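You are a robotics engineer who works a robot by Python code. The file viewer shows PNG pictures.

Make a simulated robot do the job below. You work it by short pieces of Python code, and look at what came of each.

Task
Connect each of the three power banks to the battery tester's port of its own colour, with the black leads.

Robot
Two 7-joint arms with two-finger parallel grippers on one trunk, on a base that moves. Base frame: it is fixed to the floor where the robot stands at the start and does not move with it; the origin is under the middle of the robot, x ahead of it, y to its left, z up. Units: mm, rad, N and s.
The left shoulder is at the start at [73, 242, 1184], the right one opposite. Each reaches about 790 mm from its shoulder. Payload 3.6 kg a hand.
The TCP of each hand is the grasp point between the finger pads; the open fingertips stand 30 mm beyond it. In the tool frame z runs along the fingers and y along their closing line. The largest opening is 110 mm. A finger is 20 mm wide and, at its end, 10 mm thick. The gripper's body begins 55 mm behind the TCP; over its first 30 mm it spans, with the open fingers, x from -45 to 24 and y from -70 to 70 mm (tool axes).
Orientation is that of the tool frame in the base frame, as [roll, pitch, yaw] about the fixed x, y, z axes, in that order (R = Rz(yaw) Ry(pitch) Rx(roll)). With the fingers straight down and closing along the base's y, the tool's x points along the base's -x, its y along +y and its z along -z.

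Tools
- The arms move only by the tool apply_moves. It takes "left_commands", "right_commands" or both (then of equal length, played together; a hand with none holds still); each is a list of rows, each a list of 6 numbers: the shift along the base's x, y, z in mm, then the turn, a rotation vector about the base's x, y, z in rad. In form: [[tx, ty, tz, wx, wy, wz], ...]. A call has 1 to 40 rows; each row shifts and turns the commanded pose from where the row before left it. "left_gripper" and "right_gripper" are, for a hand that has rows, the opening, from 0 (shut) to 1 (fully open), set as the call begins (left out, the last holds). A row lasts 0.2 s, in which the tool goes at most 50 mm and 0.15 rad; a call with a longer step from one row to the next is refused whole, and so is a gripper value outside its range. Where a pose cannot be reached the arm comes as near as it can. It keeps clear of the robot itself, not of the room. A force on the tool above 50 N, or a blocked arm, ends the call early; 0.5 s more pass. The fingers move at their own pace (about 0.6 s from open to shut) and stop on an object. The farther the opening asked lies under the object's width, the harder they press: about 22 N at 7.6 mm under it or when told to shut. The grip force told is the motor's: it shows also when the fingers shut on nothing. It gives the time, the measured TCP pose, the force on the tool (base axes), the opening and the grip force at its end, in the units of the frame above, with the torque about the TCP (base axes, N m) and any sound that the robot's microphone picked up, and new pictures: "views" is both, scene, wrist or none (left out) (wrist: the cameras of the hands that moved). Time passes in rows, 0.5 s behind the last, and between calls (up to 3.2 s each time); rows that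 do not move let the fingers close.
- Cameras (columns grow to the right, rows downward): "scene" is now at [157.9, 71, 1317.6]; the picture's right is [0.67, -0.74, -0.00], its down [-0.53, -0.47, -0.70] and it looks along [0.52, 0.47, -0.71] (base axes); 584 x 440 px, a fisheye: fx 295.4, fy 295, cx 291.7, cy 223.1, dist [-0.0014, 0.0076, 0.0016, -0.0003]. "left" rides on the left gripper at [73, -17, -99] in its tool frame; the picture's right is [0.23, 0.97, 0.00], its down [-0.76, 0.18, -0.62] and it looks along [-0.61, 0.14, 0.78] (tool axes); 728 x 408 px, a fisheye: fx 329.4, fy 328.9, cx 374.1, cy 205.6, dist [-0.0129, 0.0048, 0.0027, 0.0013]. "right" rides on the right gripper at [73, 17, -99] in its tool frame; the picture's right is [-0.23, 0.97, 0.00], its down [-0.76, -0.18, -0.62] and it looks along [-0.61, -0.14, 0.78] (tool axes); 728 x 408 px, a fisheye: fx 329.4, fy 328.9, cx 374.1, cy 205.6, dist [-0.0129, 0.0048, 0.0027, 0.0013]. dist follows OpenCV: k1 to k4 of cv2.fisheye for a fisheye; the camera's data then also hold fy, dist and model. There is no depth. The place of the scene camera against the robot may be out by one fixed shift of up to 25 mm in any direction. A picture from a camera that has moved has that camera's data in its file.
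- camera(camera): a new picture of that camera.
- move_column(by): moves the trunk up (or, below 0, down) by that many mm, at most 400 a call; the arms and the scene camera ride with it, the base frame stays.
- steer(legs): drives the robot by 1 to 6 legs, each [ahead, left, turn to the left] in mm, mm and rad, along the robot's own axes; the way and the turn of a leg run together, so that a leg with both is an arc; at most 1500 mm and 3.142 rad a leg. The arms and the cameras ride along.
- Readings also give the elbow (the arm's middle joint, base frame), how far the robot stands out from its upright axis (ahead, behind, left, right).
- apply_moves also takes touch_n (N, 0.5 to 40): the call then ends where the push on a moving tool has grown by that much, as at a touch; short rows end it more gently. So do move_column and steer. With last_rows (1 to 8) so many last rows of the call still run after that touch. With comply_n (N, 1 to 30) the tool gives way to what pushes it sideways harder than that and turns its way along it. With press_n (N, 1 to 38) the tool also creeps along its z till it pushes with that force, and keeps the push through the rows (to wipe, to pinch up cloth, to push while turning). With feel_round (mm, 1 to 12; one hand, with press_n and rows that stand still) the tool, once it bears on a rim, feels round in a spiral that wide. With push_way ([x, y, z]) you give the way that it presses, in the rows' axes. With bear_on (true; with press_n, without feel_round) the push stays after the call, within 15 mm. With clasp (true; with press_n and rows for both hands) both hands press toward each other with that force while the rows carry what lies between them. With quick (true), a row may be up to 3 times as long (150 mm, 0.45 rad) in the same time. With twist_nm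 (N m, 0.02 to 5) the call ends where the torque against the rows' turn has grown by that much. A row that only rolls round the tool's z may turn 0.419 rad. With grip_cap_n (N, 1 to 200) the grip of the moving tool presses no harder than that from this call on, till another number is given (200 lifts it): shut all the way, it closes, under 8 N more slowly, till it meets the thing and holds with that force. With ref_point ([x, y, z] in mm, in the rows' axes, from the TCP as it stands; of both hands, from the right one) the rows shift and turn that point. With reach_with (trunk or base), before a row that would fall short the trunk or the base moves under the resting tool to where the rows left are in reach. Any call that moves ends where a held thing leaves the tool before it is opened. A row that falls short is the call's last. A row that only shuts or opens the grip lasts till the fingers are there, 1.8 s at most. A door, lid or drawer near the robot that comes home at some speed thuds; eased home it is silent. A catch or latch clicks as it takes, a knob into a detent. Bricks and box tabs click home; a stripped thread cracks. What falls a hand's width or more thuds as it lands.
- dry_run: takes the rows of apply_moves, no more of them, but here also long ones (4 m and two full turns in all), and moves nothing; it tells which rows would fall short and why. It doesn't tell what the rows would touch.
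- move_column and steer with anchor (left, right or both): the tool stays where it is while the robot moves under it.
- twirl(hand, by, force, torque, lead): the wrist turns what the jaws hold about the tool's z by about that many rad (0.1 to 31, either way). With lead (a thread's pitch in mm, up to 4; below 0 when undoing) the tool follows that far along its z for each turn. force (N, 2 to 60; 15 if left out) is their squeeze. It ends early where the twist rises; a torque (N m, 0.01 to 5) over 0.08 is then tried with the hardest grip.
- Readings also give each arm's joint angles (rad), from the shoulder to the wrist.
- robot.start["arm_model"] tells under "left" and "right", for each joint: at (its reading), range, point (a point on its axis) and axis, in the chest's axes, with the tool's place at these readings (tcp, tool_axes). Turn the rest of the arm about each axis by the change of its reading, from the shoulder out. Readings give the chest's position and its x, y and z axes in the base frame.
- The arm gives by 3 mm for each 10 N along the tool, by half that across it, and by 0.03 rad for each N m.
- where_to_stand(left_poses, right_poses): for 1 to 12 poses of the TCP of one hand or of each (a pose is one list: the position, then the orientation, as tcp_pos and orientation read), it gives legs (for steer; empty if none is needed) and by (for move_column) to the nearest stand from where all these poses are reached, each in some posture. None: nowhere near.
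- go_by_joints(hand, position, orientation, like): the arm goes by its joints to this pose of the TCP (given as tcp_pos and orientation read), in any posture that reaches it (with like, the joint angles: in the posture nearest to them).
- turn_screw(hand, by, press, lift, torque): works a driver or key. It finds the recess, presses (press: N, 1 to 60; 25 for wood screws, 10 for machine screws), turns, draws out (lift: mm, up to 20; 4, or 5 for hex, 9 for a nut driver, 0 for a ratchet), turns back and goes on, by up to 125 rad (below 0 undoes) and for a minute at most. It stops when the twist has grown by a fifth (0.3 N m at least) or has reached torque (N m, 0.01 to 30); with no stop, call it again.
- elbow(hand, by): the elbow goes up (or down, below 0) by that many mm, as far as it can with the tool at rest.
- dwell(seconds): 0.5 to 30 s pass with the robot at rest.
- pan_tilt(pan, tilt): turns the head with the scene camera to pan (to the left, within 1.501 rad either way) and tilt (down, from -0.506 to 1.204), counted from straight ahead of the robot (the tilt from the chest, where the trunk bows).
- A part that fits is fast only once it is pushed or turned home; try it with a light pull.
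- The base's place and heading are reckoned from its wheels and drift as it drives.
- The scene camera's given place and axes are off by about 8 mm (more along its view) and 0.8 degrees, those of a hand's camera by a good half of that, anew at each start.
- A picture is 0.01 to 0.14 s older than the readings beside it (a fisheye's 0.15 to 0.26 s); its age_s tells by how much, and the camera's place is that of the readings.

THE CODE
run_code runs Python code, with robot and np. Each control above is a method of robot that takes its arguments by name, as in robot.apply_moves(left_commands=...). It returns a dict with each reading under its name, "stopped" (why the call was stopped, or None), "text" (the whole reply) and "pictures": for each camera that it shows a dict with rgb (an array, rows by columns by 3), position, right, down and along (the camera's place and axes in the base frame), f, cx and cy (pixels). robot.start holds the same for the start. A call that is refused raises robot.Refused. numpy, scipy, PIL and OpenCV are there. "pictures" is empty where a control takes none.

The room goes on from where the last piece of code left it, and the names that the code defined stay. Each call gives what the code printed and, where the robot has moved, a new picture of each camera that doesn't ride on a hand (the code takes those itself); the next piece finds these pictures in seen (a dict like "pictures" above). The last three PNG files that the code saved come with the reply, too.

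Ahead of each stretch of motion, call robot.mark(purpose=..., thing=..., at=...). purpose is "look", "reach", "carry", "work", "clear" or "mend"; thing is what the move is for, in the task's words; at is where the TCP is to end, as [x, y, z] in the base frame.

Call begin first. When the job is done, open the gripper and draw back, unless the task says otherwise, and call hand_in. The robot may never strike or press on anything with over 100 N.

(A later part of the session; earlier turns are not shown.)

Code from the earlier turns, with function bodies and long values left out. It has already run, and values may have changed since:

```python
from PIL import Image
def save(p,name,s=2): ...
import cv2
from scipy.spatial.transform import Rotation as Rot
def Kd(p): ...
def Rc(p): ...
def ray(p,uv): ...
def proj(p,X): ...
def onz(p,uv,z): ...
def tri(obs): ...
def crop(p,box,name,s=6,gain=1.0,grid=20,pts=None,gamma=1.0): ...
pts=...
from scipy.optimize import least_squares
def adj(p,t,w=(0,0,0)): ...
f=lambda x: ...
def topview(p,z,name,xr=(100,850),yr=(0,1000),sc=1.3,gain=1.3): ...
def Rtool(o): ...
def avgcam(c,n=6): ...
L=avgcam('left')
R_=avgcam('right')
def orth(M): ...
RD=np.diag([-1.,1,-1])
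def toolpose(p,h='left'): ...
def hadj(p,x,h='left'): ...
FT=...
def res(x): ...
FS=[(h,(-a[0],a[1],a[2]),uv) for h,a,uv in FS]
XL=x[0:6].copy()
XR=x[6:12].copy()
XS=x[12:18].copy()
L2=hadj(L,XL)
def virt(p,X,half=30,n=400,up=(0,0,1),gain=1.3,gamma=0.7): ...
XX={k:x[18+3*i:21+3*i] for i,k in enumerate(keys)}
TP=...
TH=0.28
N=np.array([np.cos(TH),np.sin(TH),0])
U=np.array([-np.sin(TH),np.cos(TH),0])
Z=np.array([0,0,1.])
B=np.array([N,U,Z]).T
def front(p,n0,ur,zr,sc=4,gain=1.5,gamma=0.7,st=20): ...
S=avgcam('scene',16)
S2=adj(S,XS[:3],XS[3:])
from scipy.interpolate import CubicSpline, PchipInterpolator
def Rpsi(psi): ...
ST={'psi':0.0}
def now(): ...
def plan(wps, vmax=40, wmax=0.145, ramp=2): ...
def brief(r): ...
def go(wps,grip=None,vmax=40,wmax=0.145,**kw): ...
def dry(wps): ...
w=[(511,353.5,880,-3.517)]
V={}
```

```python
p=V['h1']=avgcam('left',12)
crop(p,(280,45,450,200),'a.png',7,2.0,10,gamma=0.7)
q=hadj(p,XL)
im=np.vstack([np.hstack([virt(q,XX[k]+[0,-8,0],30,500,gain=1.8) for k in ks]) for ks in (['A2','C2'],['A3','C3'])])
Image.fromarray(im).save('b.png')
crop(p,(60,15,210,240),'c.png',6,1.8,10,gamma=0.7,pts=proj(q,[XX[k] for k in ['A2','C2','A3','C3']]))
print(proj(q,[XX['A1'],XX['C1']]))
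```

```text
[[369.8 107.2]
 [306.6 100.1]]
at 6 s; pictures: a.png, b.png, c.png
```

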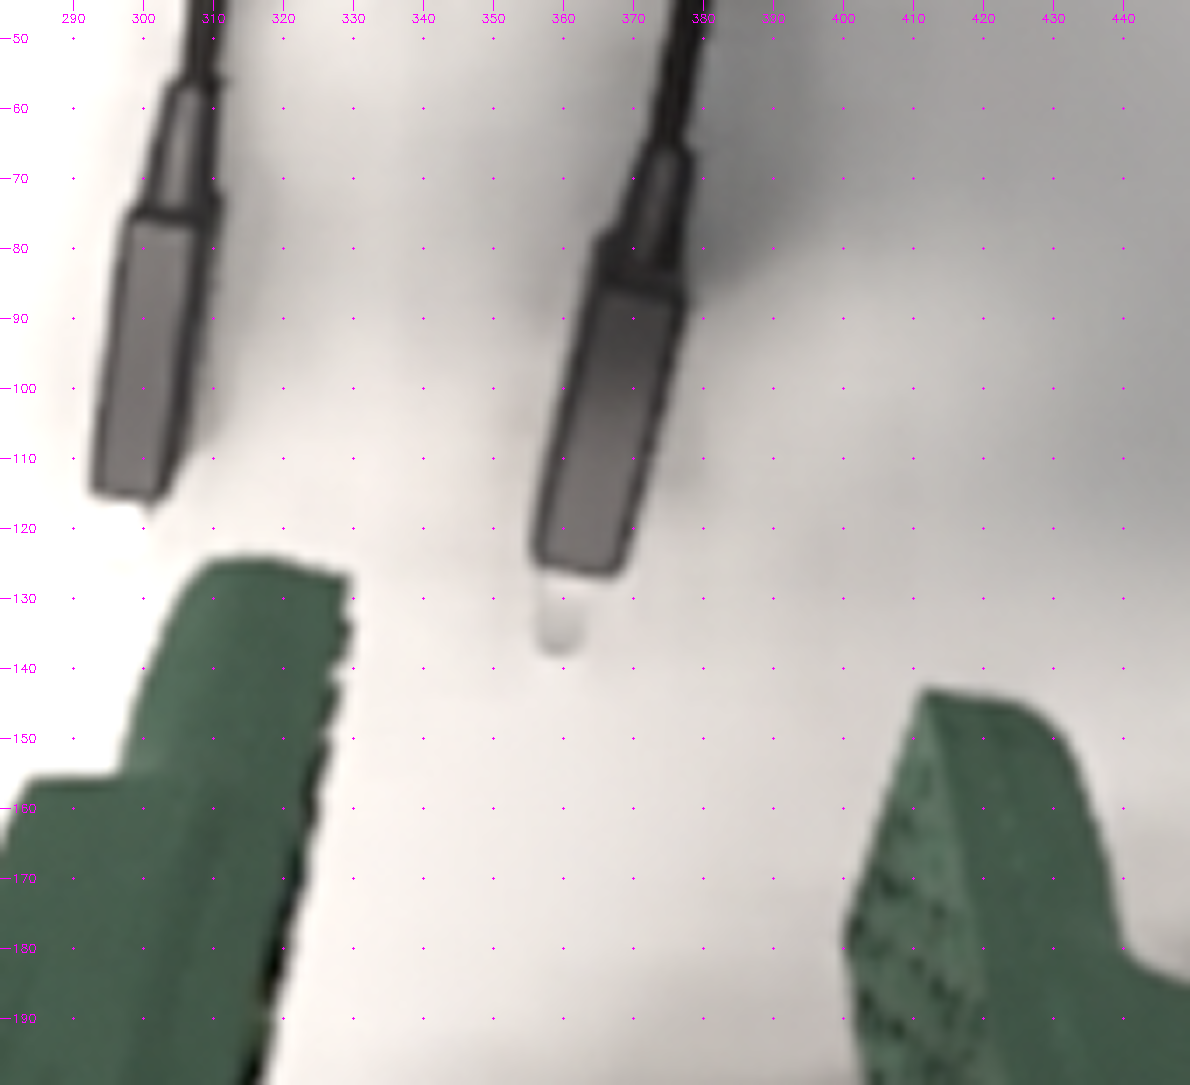

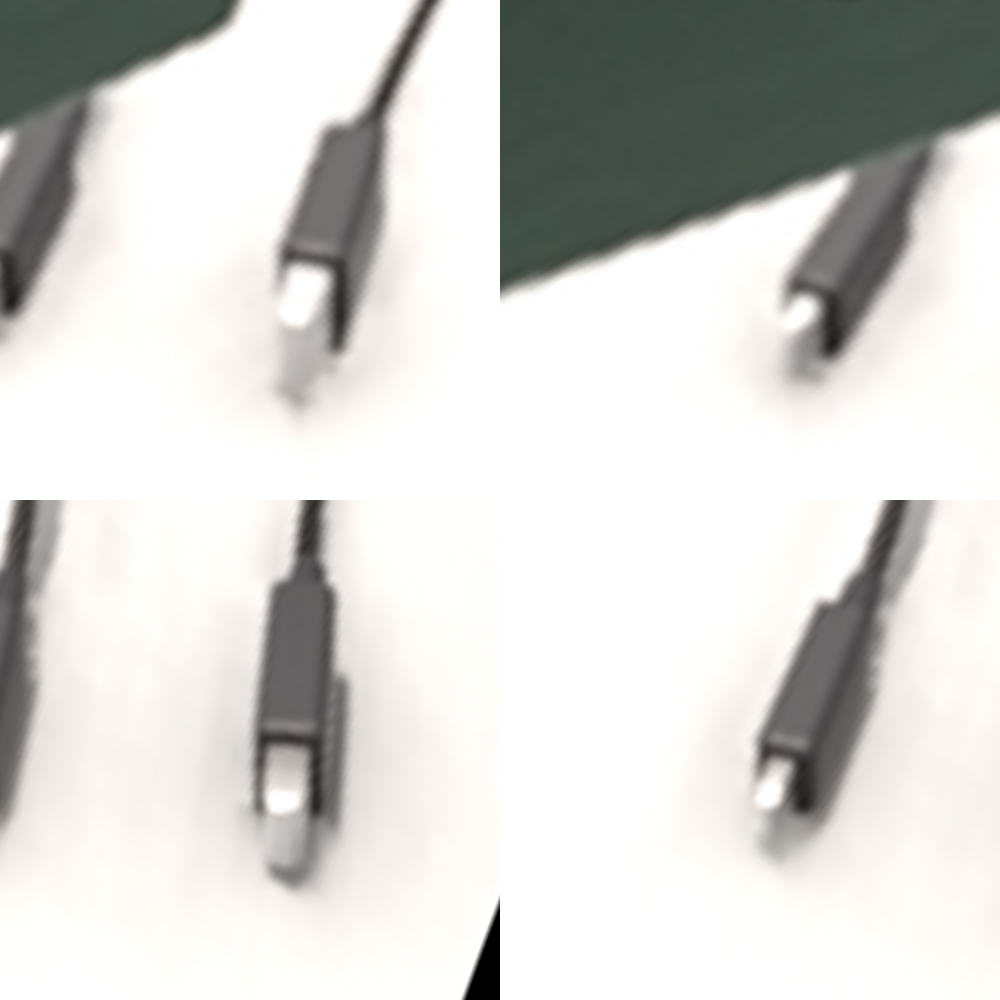

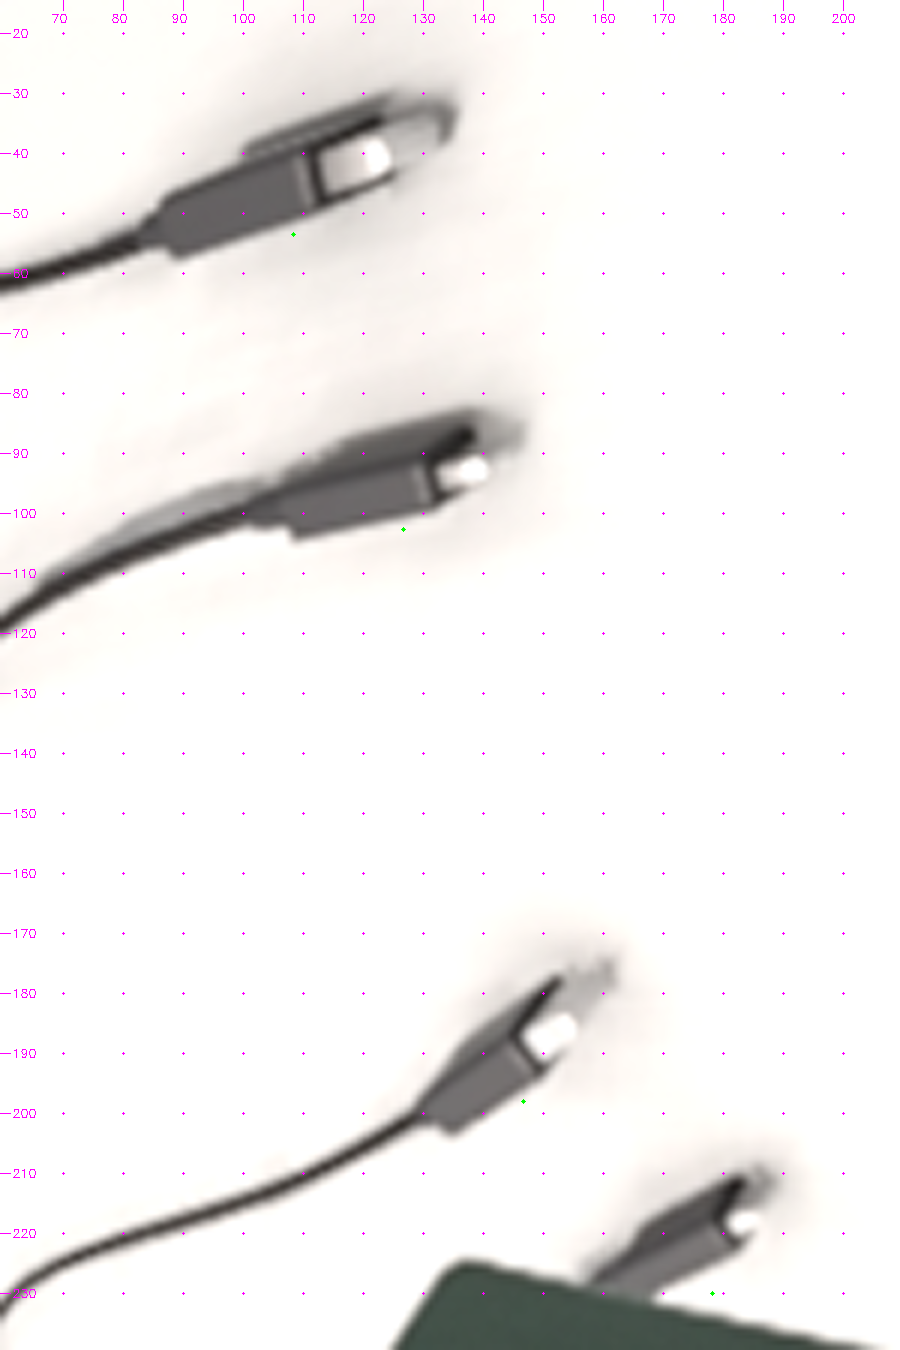

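```python
V['L0']=L; V['R0']=R_; V['S0']=S
FTL=[((10,-55,30),(245.2,113.7)),((-10,-55,30),(244.7,150)),((10,55,30),(487.5,160.5)),((-10,55,30),(472.5,192)),
     ((10,-17.1,30),(329.7,126.5)),((10,17.1,30),(411.2,142.6)),((-10,17.1,30),(399.6,178))]
PL=['A1','C1','A2','C2','A3','C3']
H1={'A1':[((1,0,1),(361.7,126.8)),((-1,0,1),(370.6,85.5)),((-1,0,-1),(371,78.7))],
'C1':[((1,0,1),(297.5,116.2)),((-1,0,1),(302.8,75))],
'A3':[((1,0,1),(111.5,43.5)),((-1,0,1),(87.5,52.5)),((1,0,-1),(124.5,38.7))],
'C3':[((1,0,1),(131.3,95)),((-1,0,1),(107.8,100.3)),((1,1,-1),(138.5,85))],
'A2':[((1,0,1),(147,190.5)),((-1,0,1),(132,201)),((1,1,-1),(153,176.8))],
'C2':[((1,0,1),(180.5,219.8)),((1,1,-1),(183,210))]}
def res2(x,show=False):
    xl,xr,xs=x[0:6],x[6:12],x[12:18]; zt=x[18]; dims={'A':np.r_[x[19],8,x[20]],'C':np.r_[x[21],6.5,x[22]]}
    l=hadj(L,xl); r=hadj(R_,xr,'right'); s=adj(S,xs[:3],xs[3:]); h1=hadj(V['h1'],xl)
    o={'pri':np.r_[xl[:3]/3,xl[3:]/0.005,xr[:3]/3,xr[3:]/.005,xs[:3]/14,xs[3:]/.008]}
    T,Rt=toolpose(L); o['fl']=np.concatenate([(proj(l,T+Rt@a)-uv)/0.6 for a,uv in FTL])
    T,Rt=toolpose(R_,'right'); o['fr']=np.concatenate([(proj(r,T+Rt@a)-uv)/0.8 for a,uv in FT['right']])
    t=[]
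    for h,a,uv in FS:
        T,Rt=toolpose(L if h=='left' else R_,h); t.append((proj(s,T+Rt@a)-uv)/0.8)
    o['fs']=np.concatenate(t)
    for i,k in enumerate(PL):
        px,py,ps=x[23+3*i:26+3*i]; d=dims[k[0]]; c=np.array([px,py,zt+d[2]/2]); M=Rot.from_rotvec([0,0,ps]).as_matrix()
        o[k]=np.concatenate([(proj(p,c)-uv)/0.7 for p,uv in zip((s,l,r),pts[k])]+[(proj(h1,c+M@(np.array(a)*d/2))-uv)/0.6 for a,uv in H1[k]])
    if show:
        for k in o: print(k,o[k])
    return np.concatenate(list(o.values()))
x0=np.r_[XL,XR,XS,784,26,15,25,12,np.concatenate([[XX[k][0],XX[k][1],ps] for k,ps in zip(PL,[-3.5,-3.5,-1.35,-1.35,-1.75,-1.75])])]
s=least_squares(res2,x0,x_scale='jac'); x=s.x; res2(x,True)
sd=np.sqrt(np.diag(np.linalg.inv(s.jac.T@s.jac)))
np.set_printoptions(precision=2,suppress=True)
print(x[0:3],np.degrees(x[3:6]),x[6:9],np.degrees(x[9:12]),x[12:15],np.degrees(x[15:18]),x[18:23]); print(x[23:].reshape(-1,3)); print(sd[:3],np.degrees(sd[3:6]),sd[18:26])
```

```text
pri [-0.8  1.   1.3 -2.3 -0.9  0.6 -0.4  0.9  2.4 -0.7 -0.9  0.3  0.8  1.2
  0.6 -1.2 -0.7  0.3]
fl [ 0.4 -2.4 -0.4  3.2  0.5 -1.2 -1.3  2.3  3.3 -0.9 -1.4 -1.8 -2.4  1.3]
fr [ 0.2 -1.1  0.5  0.7 -0.2 -1.2 -0.5  1.4]
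fs [-0.5 -0.2  0.5 -0.  -1.3 -0.2  0.9  0.4  0.6  0.2 -1.3 -0.8]
A1 [ 0.1 -0.2  0.  -1.4  1.2  0.1  0.2 -0.7  0.3  0.4 -0.3 -0.2]
C1 [-0.1 -0.7  0.9 -0.6  0.6 -0.1  0.3 -0.7  0.1  0.4]
A2 [ 0.3  0.5 -0.   0.5 -0.2  0.1  0.7  0.1 -0.2  0.2 -0.7  0.1]
C2 [ 0.4  0.3  0.4  0.1 -1.3  0.   0.1  0.6 -0.4 -0.3]
A3 [ 0.   0.9  0.1  0.6 -0.   0.2  0.6  0.4 -0.6  0.2  0.  -0.5]
C3 [ 0.5 -0.2  0.3  0.6  0.  -0.   0.8 -0.5 -0.9  0.5  0.2  0.3]
[-2.46  2.88  4.02] [-0.65 -0.26  0.18] [-1.07  2.66  7.35] [-0.19 -0.27  0.08] [11.23 16.74  9.07] [-0.56 -0.33  0.12] [779.53  26.65  14.4   26.72  10.43]
[[510.78 356.25  -3.5 ]
 [523.06 394.3   -3.51]
 [476.22 554.95  -1.31]
 [437.81 541.81  -1.24]
 [598.52 524.63  -1.72]
 [558.52 527.81  -1.71]]
[0.37 0.3  0.33] [0.1  0.13 0.11] [1.18 0.43 0.53 0.47 0.57 0.4  0.23 0.02]
at 6 s; pictures: none, as the robot has not moved
```

```python
FTL0=list(FTL); FTR0=list(FT['right'])
def setf(f):
    global FTL
    FTL=[((np.sign(a[0])*f[0],a[1]+np.sign(a[1])*f[1],f[2]),uv) for a,uv in FTL0]
    FT['right']=[((np.sign(a[0])*f[0],a[1]+np.sign(a[1])*f[1],f[2]),uv) for a,uv in FTR0]
def res3(y,show=False):
    setf(y[-3:]); return np.r_[res2(y[:-3],show),(y[-3:]-[10,0,30])/[1,1,0.5]]
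s=least_squares(res3,np.r_[x,10,0,30],x_scale='jac'); y=s.x; res3(y,True); x=y[:-3]
sd=np.sqrt(np.diag(np.linalg.inv(s.jac.T@s.jac)))
print(y[-3:],x[0:3],np.degrees(x[3:6]),x[6:9],np.degrees(x[9:12]),x[12:15],np.degrees(x[15:18]),x[18:23]); print(x[23:].reshape(-1,3)); print(sd[:3],np.degrees(sd[3:6]),sd[18:26])
XL=x[0:6].copy(); XR=x[6:12].copy(); XS=x[12:18].copy(); PP={k:x[23+3*i:26+3*i].copy() for i,k in enumerate(PL)}; ZT=x[18]
```

```text
pri [-0.51  0.81  0.62 -2.56 -0.96  0.29 -0.03  1.07  1.83 -0.43 -1.06  0.55
  0.8   1.14  0.6  -0.98 -0.89  0.38]
fl [ 0.01 -1.1  -0.83  0.57 -0.37  0.2  -0.58  0.33  0.51  0.15  0.19  0.21
  0.19 -0.55]
fr [ 0.55  0.26 -0.44 -0.46  0.16  0.05 -0.27 -0.24]
fs [-0.4  -0.07  0.6   0.11 -1.33 -0.24  0.78  0.39  0.57  0.19 -1.2  -0.8 ]
A1 [ 0.38 -0.07 -0.36 -1.34  0.7   0.42  0.06 -0.67  0.25  0.54 -0.41 -0.12]
C1 [ 0.09 -0.64  0.64 -0.5   0.31  0.14  0.26 -0.71  0.06  0.53]
A2 [ 0.03  0.47  0.07  0.51 -0.05 -0.13  0.79 -0.02 -0.19  0.16 -0.62 -0.04]
C2 [ 0.06  0.28  0.58  0.3  -1.21 -0.12  0.16  0.5  -0.27 -0.4 ]
A3 [ 0.03  0.69  0.07  0.86  0.13  0.37  0.66  0.42 -0.65  0.31  0.07 -0.48]
C3 [ 0.46 -0.34  0.28  0.8   0.19  0.05  0.88 -0.51 -0.87  0.47  0.24  0.35]
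[ 9.54  0.89 29.76] [-1.52  2.42  1.87] [-0.73 -0.28  0.08] [-0.1   3.22  5.5 ] [-0.12 -0.3   0.16] [11.15 15.9   8.37] [-0.45 -0.41  0.18] [780.17  26.84  14.51  26.87  10.47]
[[511.08 356.13  -3.5 ]
 [523.39 394.49  -3.5 ]
 [476.11 555.98  -1.31]
 [437.67 542.81  -1.25]
 [599.2  525.67  -1.71]
 [558.95 528.84  -1.71]]
[0.53 0.33 0.74] [0.1  0.13 0.11] [1.29 0.43 0.53 0.48 0.58 0.43 0.24 0.02]
at 6 s; pictures: none, as the robot has not moved
```

```python
def fl(psi): return np.array([np.cos(psi),np.sin(psi),0]),np.array([-np.sin(psi),np.cos(psi),0])
px,py,ps=PP['A1']; f,l=fl(ps); c=np.array([px,py,0])-3.5*f
a=c+8*l; a[2]=ZT+30+11
rows,end=plan([(a[0],a[1],ZT+30+30,ps),(*a,ps)],vmax=20)
rows+=[list(l*d)+[0,0,0] for d in (4,4,3,3)]
robot.mark(purpose='reach',thing='wide plug of the first black lead (laid flat on the way to the grasp)',at=list(map(float,a+14*l)))
r=robot.apply_moves(left_commands=rows); brief(r); print(now()[0],a+14*l)
p=V['t1']=avgcam('left'); save(p,'left.png'); crop(p,(250,60,470,240),'a.png',6,2.0,10,gamma=0.7)
```

```text
{'stopped': None, 'time': 8.3, 'left_tcp_pos': [505.1, 333.9, 820.5], 'left_orientation': [3.14, -0.001, -0.358], 'left_contact_force': [0.1, -0.1, -0.4], 'left_moment': [0.03, 0.02, -0.04], 'left_width': 34.5, 'left_gripper_force': 0.0, 'left_joint angles': [-1.154, 2.512, 0.473, 1.524, 2.19, -0.792, -2.726], 'left_elbow': [333.4, 415.1, 1226.8]}
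{"left joints allow a turn about the tool's z of": [0.175, -5.76]}
[506.57 333.21 821.35] [506.7  334.29 821.17]
at 9 s; pictures: scene, left.png, a.png
```

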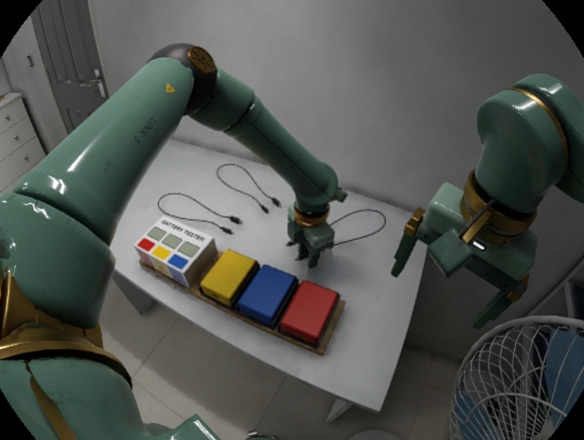

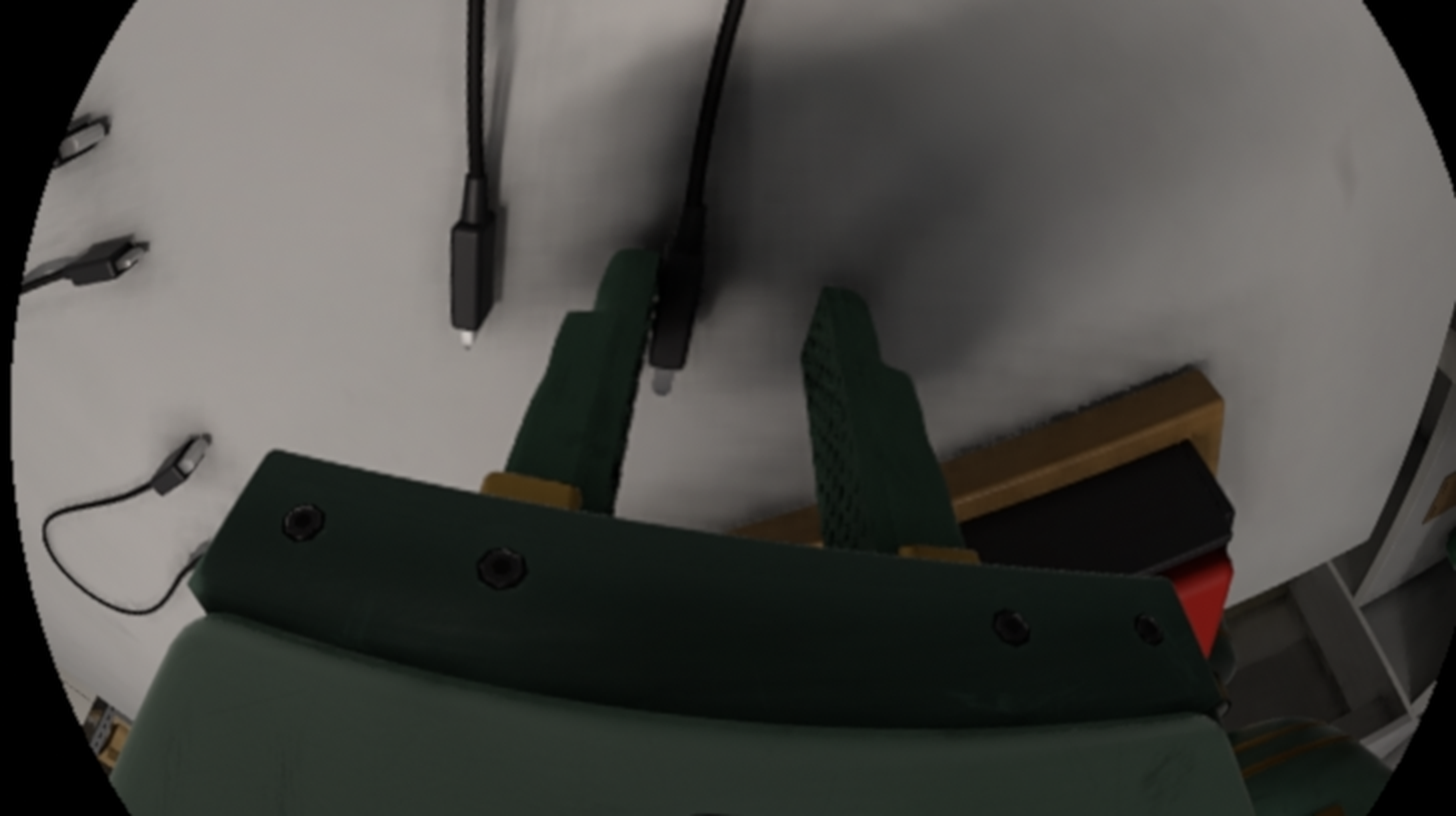

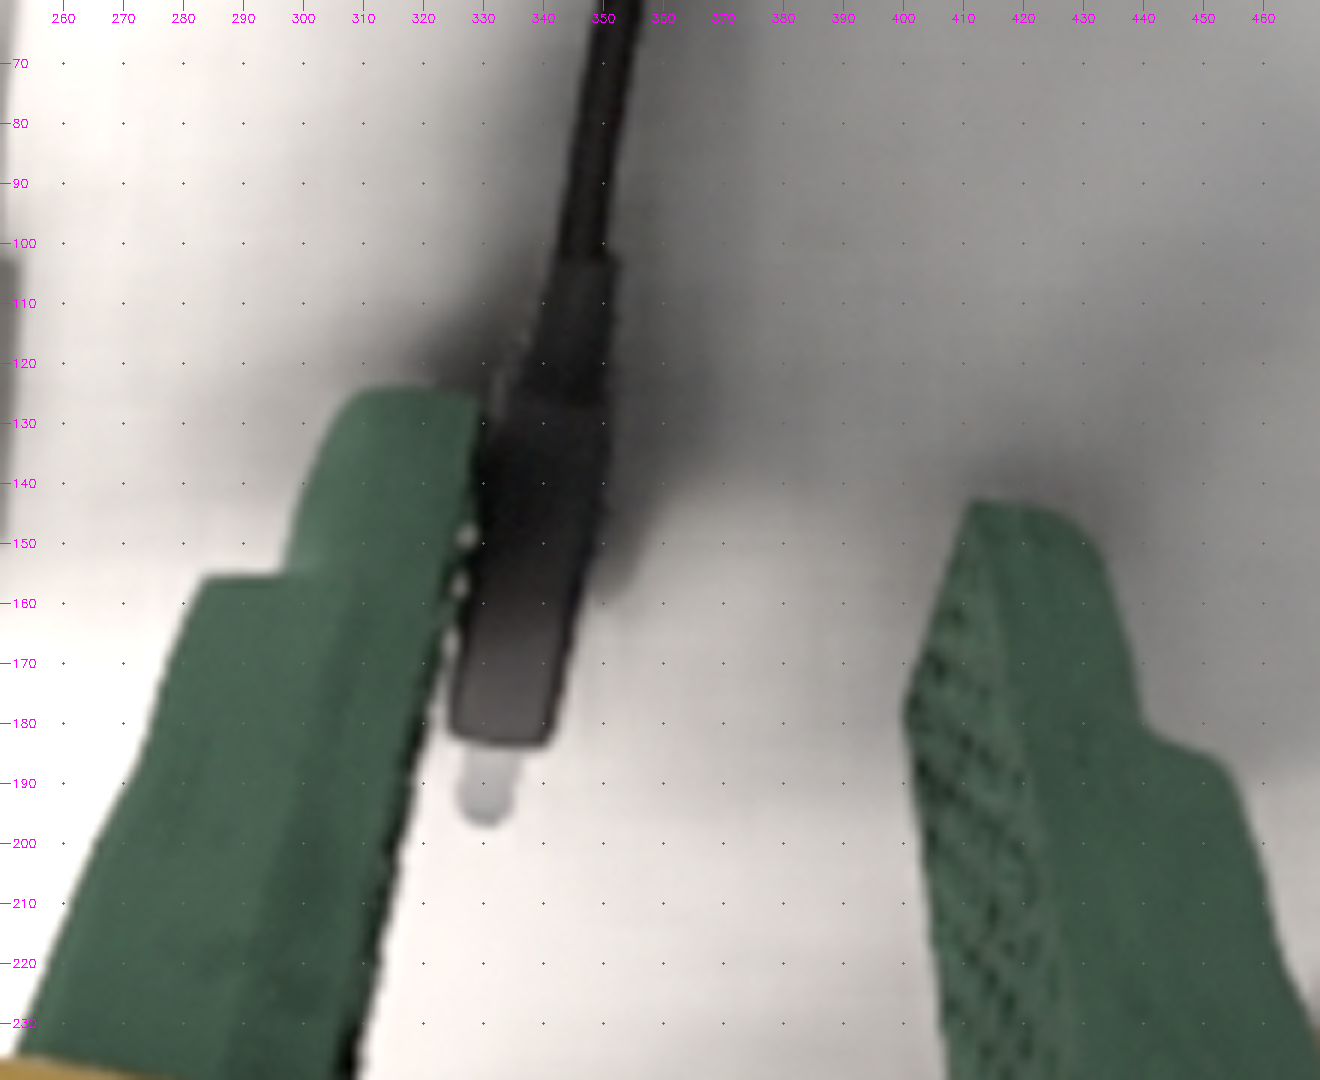

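```python
p=V['t1']=avgcam('left',12)
def multi(items,name,s=8,gain=1.6,gamma=0.7,cols=3,grid=10):
    ims=[]
    for it in items:
        p,(cx,cy),h=it[:3]
        x0=int(max(0,cx-h)); y0=int(max(0,cy-h))
        crop(p,(x0,y0,x0+2*h,y0+2*h),'/tmp/_m.bmp',s,gain,grid,it[3] if len(it)>3 else None,gamma); ims.append(np.array(Image.open('/tmp/_m.bmp')))
    H=max(i.shape[0] for i in ims);W=max(i.shape[1] for i in ims)
    out=np.zeros((H*((len(ims)+cols-1)//cols),W*min(cols,len(ims)),3),'uint8')
    for k,i in enumerate(ims): out[(k//cols)*H:(k//cols)*H+i.shape[0],(k%cols)*W:(k%cols)*W+i.shape[1]]=i
    Image.fromarray(out).save(name)
multi([(p,(236,140),38),(p,(55,125),38),(p,(88,232),38),(p,(590,215),38),(V['h1'],(570,170),38),(R_,(505,65),38)],'a.png',7)
q=hadj(p,XL); T,Rt=toolpose(p)
for uv in [(137,225.5),(583,289.5)]:
    o,d=ray(q,uv); o=Rt.T@(o-T); d=Rt.T@d; print(o+d*(-55-o[2])/d[2], o+d*(24-o[0])/d[0])
for uv in [(95,292),(610,349),(105,307),(604,357)]:
    o,d=ray(q,uv); o=Rt.T@(o-T); d=Rt.T@d; print(o+d*(24-o[0])/d[0])
for sg in (1,-1): print(robot.dry_run(left_commands=[list(-sg*22*l+[0,0,-8])+list(sg*0.85*f)])['text'])
```

```text
[ 21.6  -54.78 -55.  ] [ 24.   -52.85 -57.05]
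[ 21.86  55.16 -55.  ] [ 24.    52.15 -56.83]
[ 24.   -53.2  -74.63]
[ 24.    52.51 -74.96]
[ 24.   -49.57 -76.73]
[ 24.   49.1 -76.8]
left hand would fall short: row 1 (row 1: joint 1, 7 at its end (1 is at the shoulder); short by 21.0 mm and 0.716 rad; another posture of the arm reaches the last pose; with reach_with the robot looks for a place from which the rows are in reach)
left hand would fall short: row 1 (row 1: joint 1, 2 at its end (1 is at the shoulder); short by 18.0 mm and 0.646 rad; another posture of the arm reaches the last pose; with reach_with the robot looks for a place from which the rows are in reach)
at 9 s; pictures: scene, a.png
```

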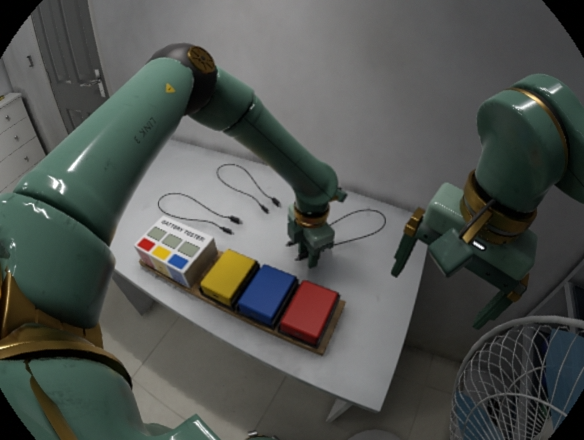

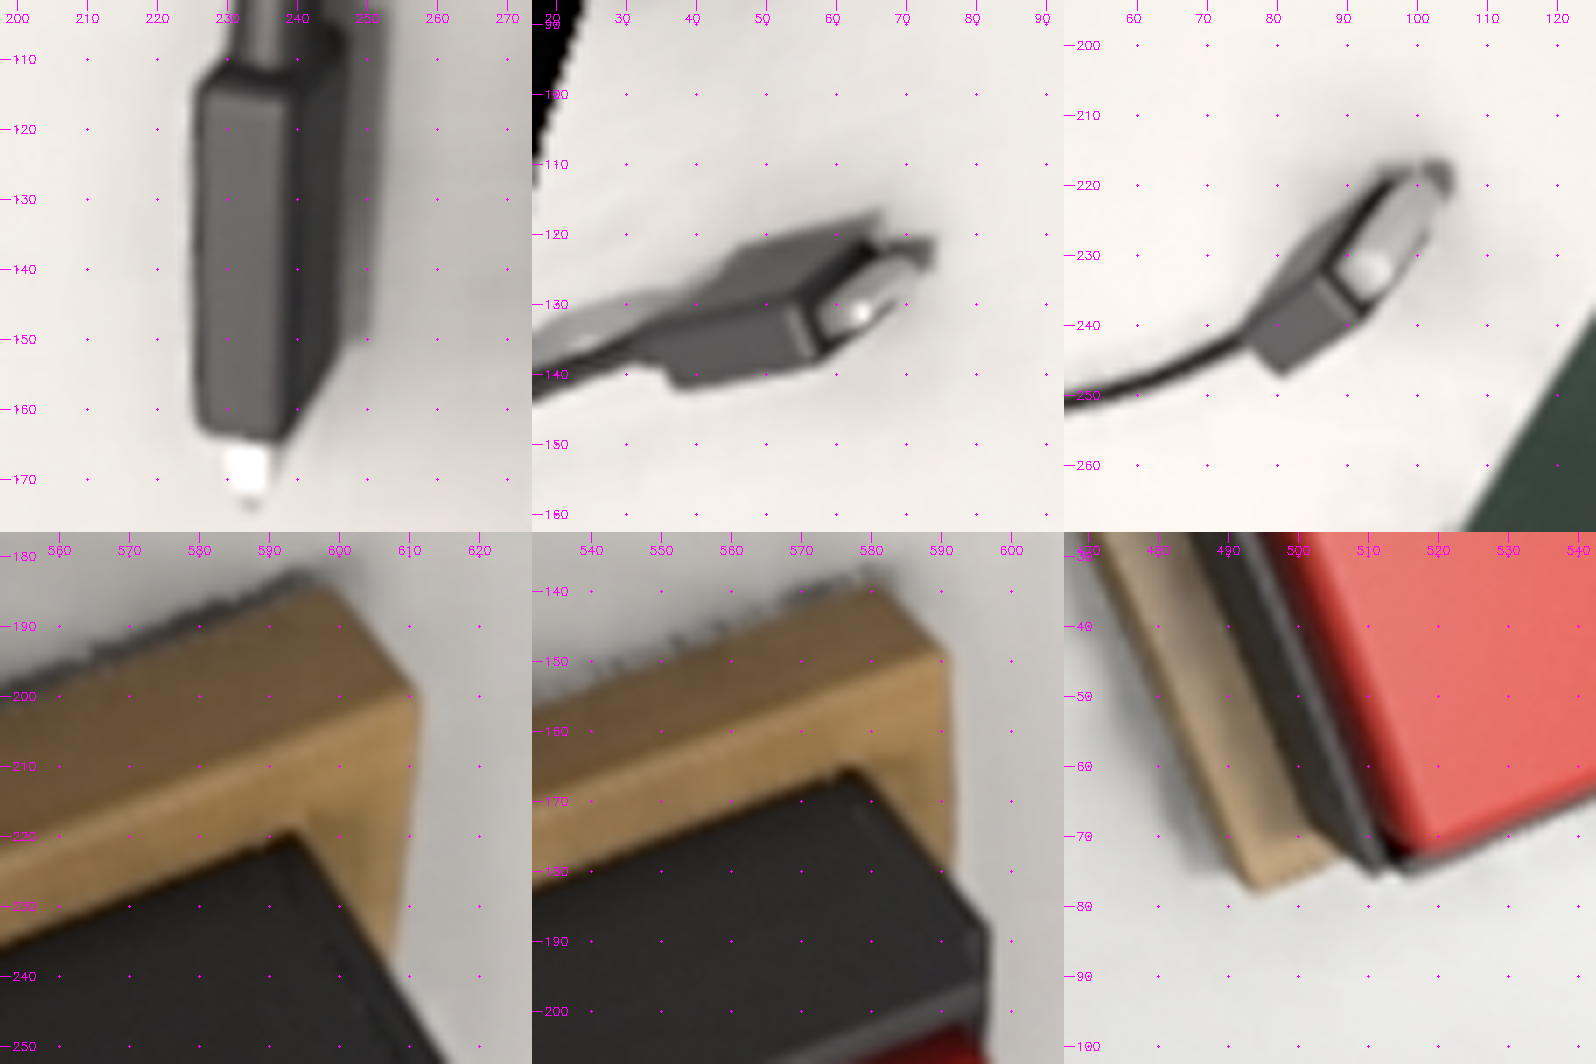

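```python
AM=robot.start['arm_model']
def fk(q,h='left',allp=False):
    m=AM[h]; Rm=np.eye(3); t=np.zeros(3); Ps=[];As=[]
    for i in range(7):
        pt=Rm@np.array(m['point'][i])+t; ax=Rm@np.array(m['axis'][i]); ax/=np.linalg.norm(ax); Ps.append(pt); As.append(ax)
        Q=cv2.Rodrigues(ax*(q[i]-m['at'][i]))[0]
        Rm=Q@Rm; t=Q@(t-pt)+pt
    return Rm@np.array(m['tcp'])+t, Rm@orth(np.array(m['tool_axes']).T),np.array(Ps),np.array(As)
CP=np.array(r['chest position']); CR=orth(np.array(r['chest axes']).T); print(CP,CR,r['trunk travel left (down, up)'],r['stands out'])
qn=np.array(r['left_joint angles']); print(CP+CR@fk(qn)[0])
def ik(T,Rt,q0,cp=None,cr=None,h='left',w=0.02):
    cp=CP if cp is None else cp; cr=CR if cr is None else cr
    lo,hi=np.array(AM[h]['range']).T; q=np.array(q0,float)
    Tt=cr.T@(np.array(T)-cp); Rr=cr.T@Rt
    for it in range(150):
        p_,R1,Ps,As=fk(q,h)
        e=np.r_[(Tt-p_)/300,cv2.Rodrigues(Rr@R1.T)[0].ravel()]
        if np.linalg.norm(e)<1e-4: break
        J=np.vstack([np.cross(As,p_-Ps).T/300,As.T])
        dq=J.T@np.linalg.solve(J@J.T+1e-3*np.eye(6),e)
        bl=((q>=hi-1e-6)&(dq>0))|((q<=lo+1e-6)&(dq<0))
        if bl.any():
            J[:,bl]=0; dq=J.T@np.linalg.solve(J@J.T+1e-3*np.eye(6),e)
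        q=np.clip(q+dq*min(1,0.2/np.abs(dq).max()),lo,hi)
    return q,np.linalg.norm(e),cp+cr@Ps[3]
T,Rt,a=now()
def RV(v): return Rot.from_rotvec(v).as_matrix()
for dz in (0,-100,-150,-200,-250):
    for sg in (1,-1):
        Rr=RV(sg*0.85*f)@Rt; Tt=T+[0,0,-30]-30*Rr[:,2]
        print(dz,sg,Rr[:,2],*ik(Tt,Rr,qn,CP+[0,0,dz]))
qalt=qn+[np.pi,np.pi-2*qn[1],-np.pi,0,0,0,0]
for q0 in (qalt,qn+[np.pi,np.pi-2*qn[1],np.pi,0,0,0,0]):
  q1=ik(T,Rt,q0); print('alt',*q1)
  for sg in (1,-1):
    Rr=RV(sg*0.85*f)@Rt; Tt=T+[0,0,-30]-30*Rr[:,2]
    print(sg,*ik(Tt,Rr,q1[0]))
```

```text
[  54.    -0.3 1186.3] [[ 0.99  0.    0.15]
 [ 0.    1.    0.  ]
 [-0.15  0.    0.99]] [-300.0, 463.0] [606.0, 270.0, 490.0, 299.0]
[505.5  333.44 821.07]
0 1 [-0.26 -0.71 -0.66] [-1.15  2.16  0.71  1.48  2.86 -1.25 -3.  ] 0.45995921901179937 [ 262.23  489.37 1213.03]
0 -1 [ 0.26  0.7  -0.66] [-1.15  2.57  0.55  1.92  1.45 -1.53 -1.53] 0.2676681052141596 [ 340.11  398.24 1231.73]
-100 1 [-0.26 -0.71 -0.66] [-1.15  2.07  0.87  1.48  2.86 -1.4  -3.  ] 0.28851089723649526 [ 242.05  503.72 1110.96]
-100 -1 [ 0.26  0.7  -0.66] [-1.15  2.57  0.76  1.91  1.69 -1.89 -1.48] 0.06528701300980506 [ 341.64  394.24 1135.95]
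-150 1 [-0.26 -0.71 -0.66] [-1.15  2.04  0.95  1.48  2.86 -1.46 -3.  ] 0.2543759755334621 [ 233.83  508.86 1060.64]
-150 -1 [ 0.26  0.7  -0.66] [-1.11  2.57  0.84  1.92  1.83 -2.05 -1.45] 2.7149817876721088e-05 [ 339.87  392.74 1097.96]
-200 1 [-0.26 -0.71 -0.66] [-1.15  2.01  1.11  1.48  2.86 -1.59 -2.82] 0.24730867552595995 [ 228.03  512.   1013.01]
-200 -1 [ 0.26  0.7  -0.66] [-0.96  2.57  0.82  1.96  1.94 -2.05 -1.5 ] 1.6086253511849322e-05 [ 326.78  393.14 1087.69]
-250 1 [-0.26 -0.71 -0.66] [-1.15  2.    1.24  1.49  2.86 -1.69 -2.69] 0.2628063962001771 [224.26 513.81 965.79]
-250 -1 [ 0.26  0.7  -0.66] [-0.82  2.57  0.81  1.97  2.05 -2.07 -1.57] 6.748751539334442e-06 [ 309.77  393.25 1071.94]
alt [ 1.94  0.69 -2.56  1.52  2.12 -0.88 -2.67] 6.019760488887067e-05 [ 323.7   426.61 1215.29]
1 [ 1.12  0.44 -0.1   0.24  1.85 -2.41 -3.  ] 0.0012591684060375265 [ 324.45  370.74 1048.6 ]
-1 [ 1.77  0.32 -2.57  1.63  1.58 -1.62 -1.44] 3.9470849993444594e-05 [ 375.18  324.21 1175.75]
alt [ 1.94 -0.22  2.56  1.52  0.95  0.8  -1.55] 7.945443705280655e-05 [ 379.04  188.66 1226.81]
1 [ 1.34  0.37  2.57  0.19  0.49  2.22 -1.77] 0.0007018834530915605 [ 328.36  369.55 1054.97]
-1 [ 1.75 -0.4   2.57  1.44  2.26 -0.38 -2.07] 0.38696764920181975 [ 367.52  133.72 1183.93]
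at 9 s; pictures: none, as the robot has not moved
```

```python
def Rplug(psi,al,roll):
    # camera on the plug's tip side; roll=+pi/2 puts the hand on the plug's left
    f,l=fl(psi); up=Z*np.cos(roll)+l*np.sin(roll)
    z=-up*np.cos(al)+f*np.sin(al); x=f*np.cos(al)+up*np.sin(al)
    return np.array([x,np.cross(z,x),z]).T
PORT={'Bred':(387,115,824),'Bblue':(386,206,824),'Byel':(385,296,824),'Tblue':(379,395,829),'Tyel':(378,444,829),'Tred':(377,493,829)}
al=np.radians(60)
rng=np.random.default_rng(0); lo,hi=np.array(AM['left']['range']).T
def sols(T,Rt,cp=None,n=25):
    out=[]
    for i in range(n):
        q,e,el=ik(T,Rt,lo+(hi-lo)*rng.random(7),cp)
        if e<1e-3: out.append((min((q-lo).min(),(hi-q).min()),q,el))
    return sorted(out,key=lambda s:-s[0])
poses=[]
for k,v in PORT.items():
    for roll in (np.pi/2,-np.pi/2):
        Rr=Rplug(TH,al,roll); Tt=B@np.array(v)-14*N-30*Rr[:,2]
        ss=sols(Tt,Rr,n=15); print(k,round(roll,1),len(ss))
        for s_ in ss[:3]: print('   ',s_[1],s_[2]@B)
        if roll>0: poses.append(list(Tt)+list(Rot.from_matrix(Rr).as_euler('xyz')))
print(robot.where_to_stand(left_poses=poses)['text'])
pk=[]
for k in PL:
    Rr=Rplug(PP[k][2],al,0); Tt=np.r_[PP[k][:2],ZT+10]-30*Rr[:,2]
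    pk.append(list(Tt)+list(Rot.from_matrix(Rr).as_euler('xyz')))
print(robot.where_to_stand(left_poses=pk[:2])['text'])
print(robot.where_to_stand(left_poses=pk[2:])['text'])
print(robot.where_to_stand(left_poses=poses+pk[2:])['text'])
print(robot.where_to_stand(left_poses=poses+pk)['text'])
```

```text
Bred 1.6 4
    [-0.61 -0.39  0.39  2.05 -1.5   1.   -0.75] [-67.52 156.15 952.83]
    [-0.61 -0.4   0.39  2.05  2.17 -1.    2.92] [-67.15 154.92 952.81]
    [ 0.91  0.87 -2.39  2.05  1.01  2.16  3.  ] [ 327.85  390.76 1011.59]
Bred -1.6 5
    [ 0.05  0.32 -1.13  1.81  0.64  2.54 -0.92] [139.99 285.99 879.33]
    [ 0.05  0.32 -1.13  1.81 -0.47 -2.54 -2.03] [140.57 286.06 879.36]
    [-0.53 -0.4  -0.28  1.81  0.51  1.18  0.08] [-48.48 131.72 944.05]
Bblue 1.6 4
    [-0.09  1.23 -1.24  1.99 -1.34 -1.53  1.31] [ 194.96  490.92 1054.27]
    [ 2.58  2.06  2.51  1.99 -1.63 -1.23  1.29] [ 127.61  493.14 1046.54]
    [-0.77  0.16  0.26  1.99  2.86 -0.71  2.46] [-64.85 330.12 975.46]
Bblue -1.6 3
    [-0.32  0.4  -0.72  1.97  0.89  1.98 -0.45] [ 55.76 341.99 910.64]
    [-0.01  0.6  -1.13  1.97  0.69  2.62 -0.85] [150.58 369.6  913.49]
    [ 0.03  0.62 -1.18  1.97  0.62  2.73 -0.93] [161.97 370.24 914.68]
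Byel 1.6 9
    [-0.32  1.35 -1.07  1.84 -1.37 -1.68  1.65] [ 191.72  507.03 1095.07]
    [ 0.02  1.38 -1.46  1.84  0.77  1.78 -2.57] [ 212.15  502.52 1095.13]
    [-0.81  0.3   0.42  1.84 -0.56  0.91 -1.06] [-52.38 372.25 992.73]
Byel -1.6 10
    [-0.68 -0.07  0.01  2.04  0.92  0.96  0.24] [-71.23 248.71 952.52]
    [-0.12  0.87 -1.08  2.04 -0.2  -2.59 -1.64] [155.09 436.68 966.55]
    [-0.09  0.88 -1.11  2.04 -0.14 -2.64 -1.58] [161.5  436.81 967.31]
Tblue 1.6 8
    [-0.31  1.44 -1.19  1.59  0.62  1.97 -2.38] [ 201.38  510.87 1117.22]
    [-0.28  1.44 -1.23  1.59  0.62  1.98 -2.38] [ 202.72  510.55 1117.09]
    [-0.53  0.11  0.94  1.59 -1.28  1.48 -0.73] [-19.35 316.96 933.47]
Tblue -1.6 9
    [-0.81  0.44 -0.03  2.04 -1.21 -1.34 -2.18] [-31.73 398.61 997.43]
    [-0.22  1.15 -1.07  2.04 -0.05 -2.58 -1.32] [ 171.99  486.21 1037.09]
    [-0.71 -0.13  0.37  2.04 -1.93 -0.62 -2.18] [-80.26 244.23 960.29]
Tyel 1.6 7
    [-0.65  0.33  0.82  1.41 -0.97  1.45 -0.88] [-13.39 382.05 968.12]
    [-0.02  0.08  1.57  1.41 -2.26  2.3  -0.92] [102.   277.98 879.49]
    [ 0.52  1.4  -2.2   1.41 -0.87 -2.31  2.37] [ 231.44  500.41 1107.58]
Tyel -1.6 10
    [-0.83  0.91 -0.26  1.99 -0.73 -1.84 -1.79] [  61.39  484.36 1049.5 ]
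    [-0.84  0.29  0.22  1.99 -1.43 -1.   -2.15] [-60.29 367.06 996.48]
    [-0.87  0.42  0.13  1.99 -1.28 -1.17 -2.11] [ -43.03  399.73 1009.54]
Tred 1.6 10
    [-0.28  0.28  1.29  1.19 -1.73  1.98 -0.86] [ 58.4  350.92 914.32]
    [-0.21  0.26  1.38  1.19 -1.89  2.08 -0.88] [ 72.62 342.46 906.41]
    [-0.55  0.4   0.93  1.19 -1.14  1.66 -0.91] [ 18.41 395.44 959.46]
Tred -1.6 10
    [-0.7   1.24 -0.6   1.91 -0.29 -2.21 -1.32] [ 148.32  509.7  1088.13]
    [-0.4  -0.29  0.97  1.91 -0.64  0.36  2.31] [-22.58 187.23 915.12]
    [ 2.46  1.9   2.53  1.91 -0.27 -2.22 -1.31] [ 150.09  509.72 1088.28]
legs: []
by: -100.0
legs: [[0.0, 75.0, 0.0], [0.0, 0.0, -0.262]]
by: -300.0
legs: [[75.0, 300.0, 0.0], [0.0, 0.0, -0.262]]
by: -100.0
legs: [[-75.0, 750.0, 0.0], [0.0, 0.0, -1.571]]
by: 0.0
legs: None
by: None
at 9 s; pictures: scene
```

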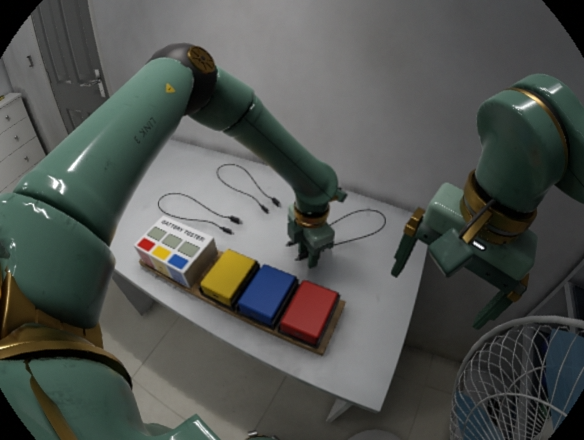

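```python
V['S1']=avgcam('scene',10); V['R1']=avgcam('right',6)
def topim(p,z,xr,yr,sc):
    xs=np.arange(xr[1],xr[0],-1/sc); ys=np.arange(yr[1],yr[0],-1/sc); Y,X=np.meshgrid(ys,xs)
    uv=proj(p,np.c_[X.ravel(),Y.ravel(),np.full(X.size,z)]).reshape(*X.shape,2).astype('float32')
    g=cv2.remap(np.asarray(p['rgb']).mean(2).astype('float32'),uv[...,0],uv[...,1],cv2.INTER_CUBIC)
    return np.clip(g/np.median(g[g>10])*190,0,255).astype('uint8')
def sadj(p): return adj(p,XS[:3],XS[3:])
o=[]
for p0,p1 in [(sadj(V['S0']),sadj(V['S1'])),(hadj(V['L0'],XL),hadj(V['t1'],XL)),(hadj(V['R0'],XR,'right'),hadj(V['R1'],XR,'right'))]:
    a_=topim(p0,784,(460,790),(230,430),3); b_=topim(p1,784,(460,790),(230,430),3); o.append(np.dstack([a_,b_,b_]))
Image.fromarray(np.hstack(o)).save('a.png')
T1={'C1':[((1,0,1),(232,164.3)),((-1,0,1),(231.5,112.5)),((-1,1,-1),(247.5,103.5)),((1,1,-1),(246.3,151))],
'C3':[((1,0,1),(56.7,133.5)),((-1,-1,1),(36.3,143)),((1,1,-1),(64.5,120))],
'A2':[((1,0,1),(89.7,235.5)),((-1,0,1),(77.5,244.5)),((1,1,-1),(96,217.5))]}
def res4(y,show=False):
    x=y[:-3]; zt=x[18]; dims={'A':np.r_[x[19],8,x[20]],'C':np.r_[x[21],6.5,x[22]]}; t1=hadj(V['t1'],x[:6]); o=[]
    for k in T1:
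        i=PL.index(k); px,py,ps=x[23+3*i:26+3*i]; d=dims[k[0]]; c=np.array([px,py,zt+d[2]/2]); M=RV([0,0,ps])
        o+= [(proj(t1,c+M@(np.array(a)*d/2))-uv)/0.6 for a,uv in T1[k]]
    o=np.concatenate(o)
    if show: print(o)
    return np.r_[res3(y,show),o]
s=least_squares(res4,y,x_scale='jac'); y=s.x; res4(y,True); x=y[:-3]
sd=np.sqrt(np.diag(np.linalg.inv(s.jac.T@s.jac)))
print(y[-3:],x[0:3],np.degrees(x[3:6]),x[6:9],np.degrees(x[9:12]),x[12:15],np.degrees(x[15:18]),x[18:23]); print(x[23:].reshape(-1,3)); print(sd[:3],np.degrees(sd[3:6]),sd[18:26])
XL=x[0:6].copy(); XR=x[6:12].copy(); XS=x[12:18].copy(); PP={k:x[23+3*i:26+3*i].copy() for i,k in enumerate(PL)}; ZT=x[18]
```

```text
[ 0.33 -1.61  0.45  0.39 -1.39  0.5  -1.39  2.   -1.49  0.14  0.8  -0.28
  2.12  0.01 -0.84 -0.1  -0.28 -0.53 -0.35  1.09]
pri [-0.6   0.66  0.45 -3.05 -0.28  0.21 -0.08  1.15  1.74 -0.08 -0.64  0.5
  0.85  1.14  0.65 -1.06 -0.51  0.45]
fl [ 0.19 -0.92 -0.75  0.81 -0.6   0.01 -0.71  0.14  0.49  0.2   0.46  0.23
  0.48 -0.54]
fr [ 0.56  0.11 -0.48 -0.57  0.27  0.21 -0.15 -0.02]
fs [-0.35 -0.12  0.65  0.02 -1.3  -0.23  0.76  0.32  0.57  0.1  -1.29 -0.8 ]
A1 [ 0.46  0.36 -0.74 -1.58  0.13 -0.03 -0.11 -0.89  0.21  0.69 -0.59 -0.28]
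C1 [ 0.49 -0.44 -0.13 -0.32 -0.28  0.28  1.6  -1.08  0.6  -0.14]
A2 [-0.14  0.63  0.08  0.13 -0.04 -0.43  0.97 -0.17  0.2   0.44  0.07 -0.73]
C2 [-0.1   0.32  0.64  0.18 -1.07 -0.25 -0.28  1.11  0.24 -1.26]
A3 [-0.08  0.43  0.45  1.15  0.44  0.58  0.52  0.5  -0.74  0.36  0.67 -0.62]
C3 [ 0.37 -0.59  0.5   1.08  0.53  0.28  0.06 -0.3  -1.72  0.93  0.94 -0.32]
[ 9.55  0.98 29.75] [-1.79  1.99  1.34] [-0.88 -0.08  0.06] [-0.25  3.46  5.23] [-0.02 -0.18  0.14] [11.96 15.92  9.11] [-0.49 -0.23  0.21] [777.62  26.98  15.22  27.08  11.78]
[[510.58 356.13  -3.5 ]
 [523.38 394.28  -3.49]
 [475.48 557.16  -1.3 ]
 [437.07 544.01  -1.26]
 [599.6  527.32  -1.71]
 [559.08 530.27  -1.71]]
[0.48 0.27 0.69] [0.08 0.09 0.1 ] [0.87 0.41 0.4  0.27 0.32 0.37 0.24 0.02]
at 9 s; pictures: a.png
```

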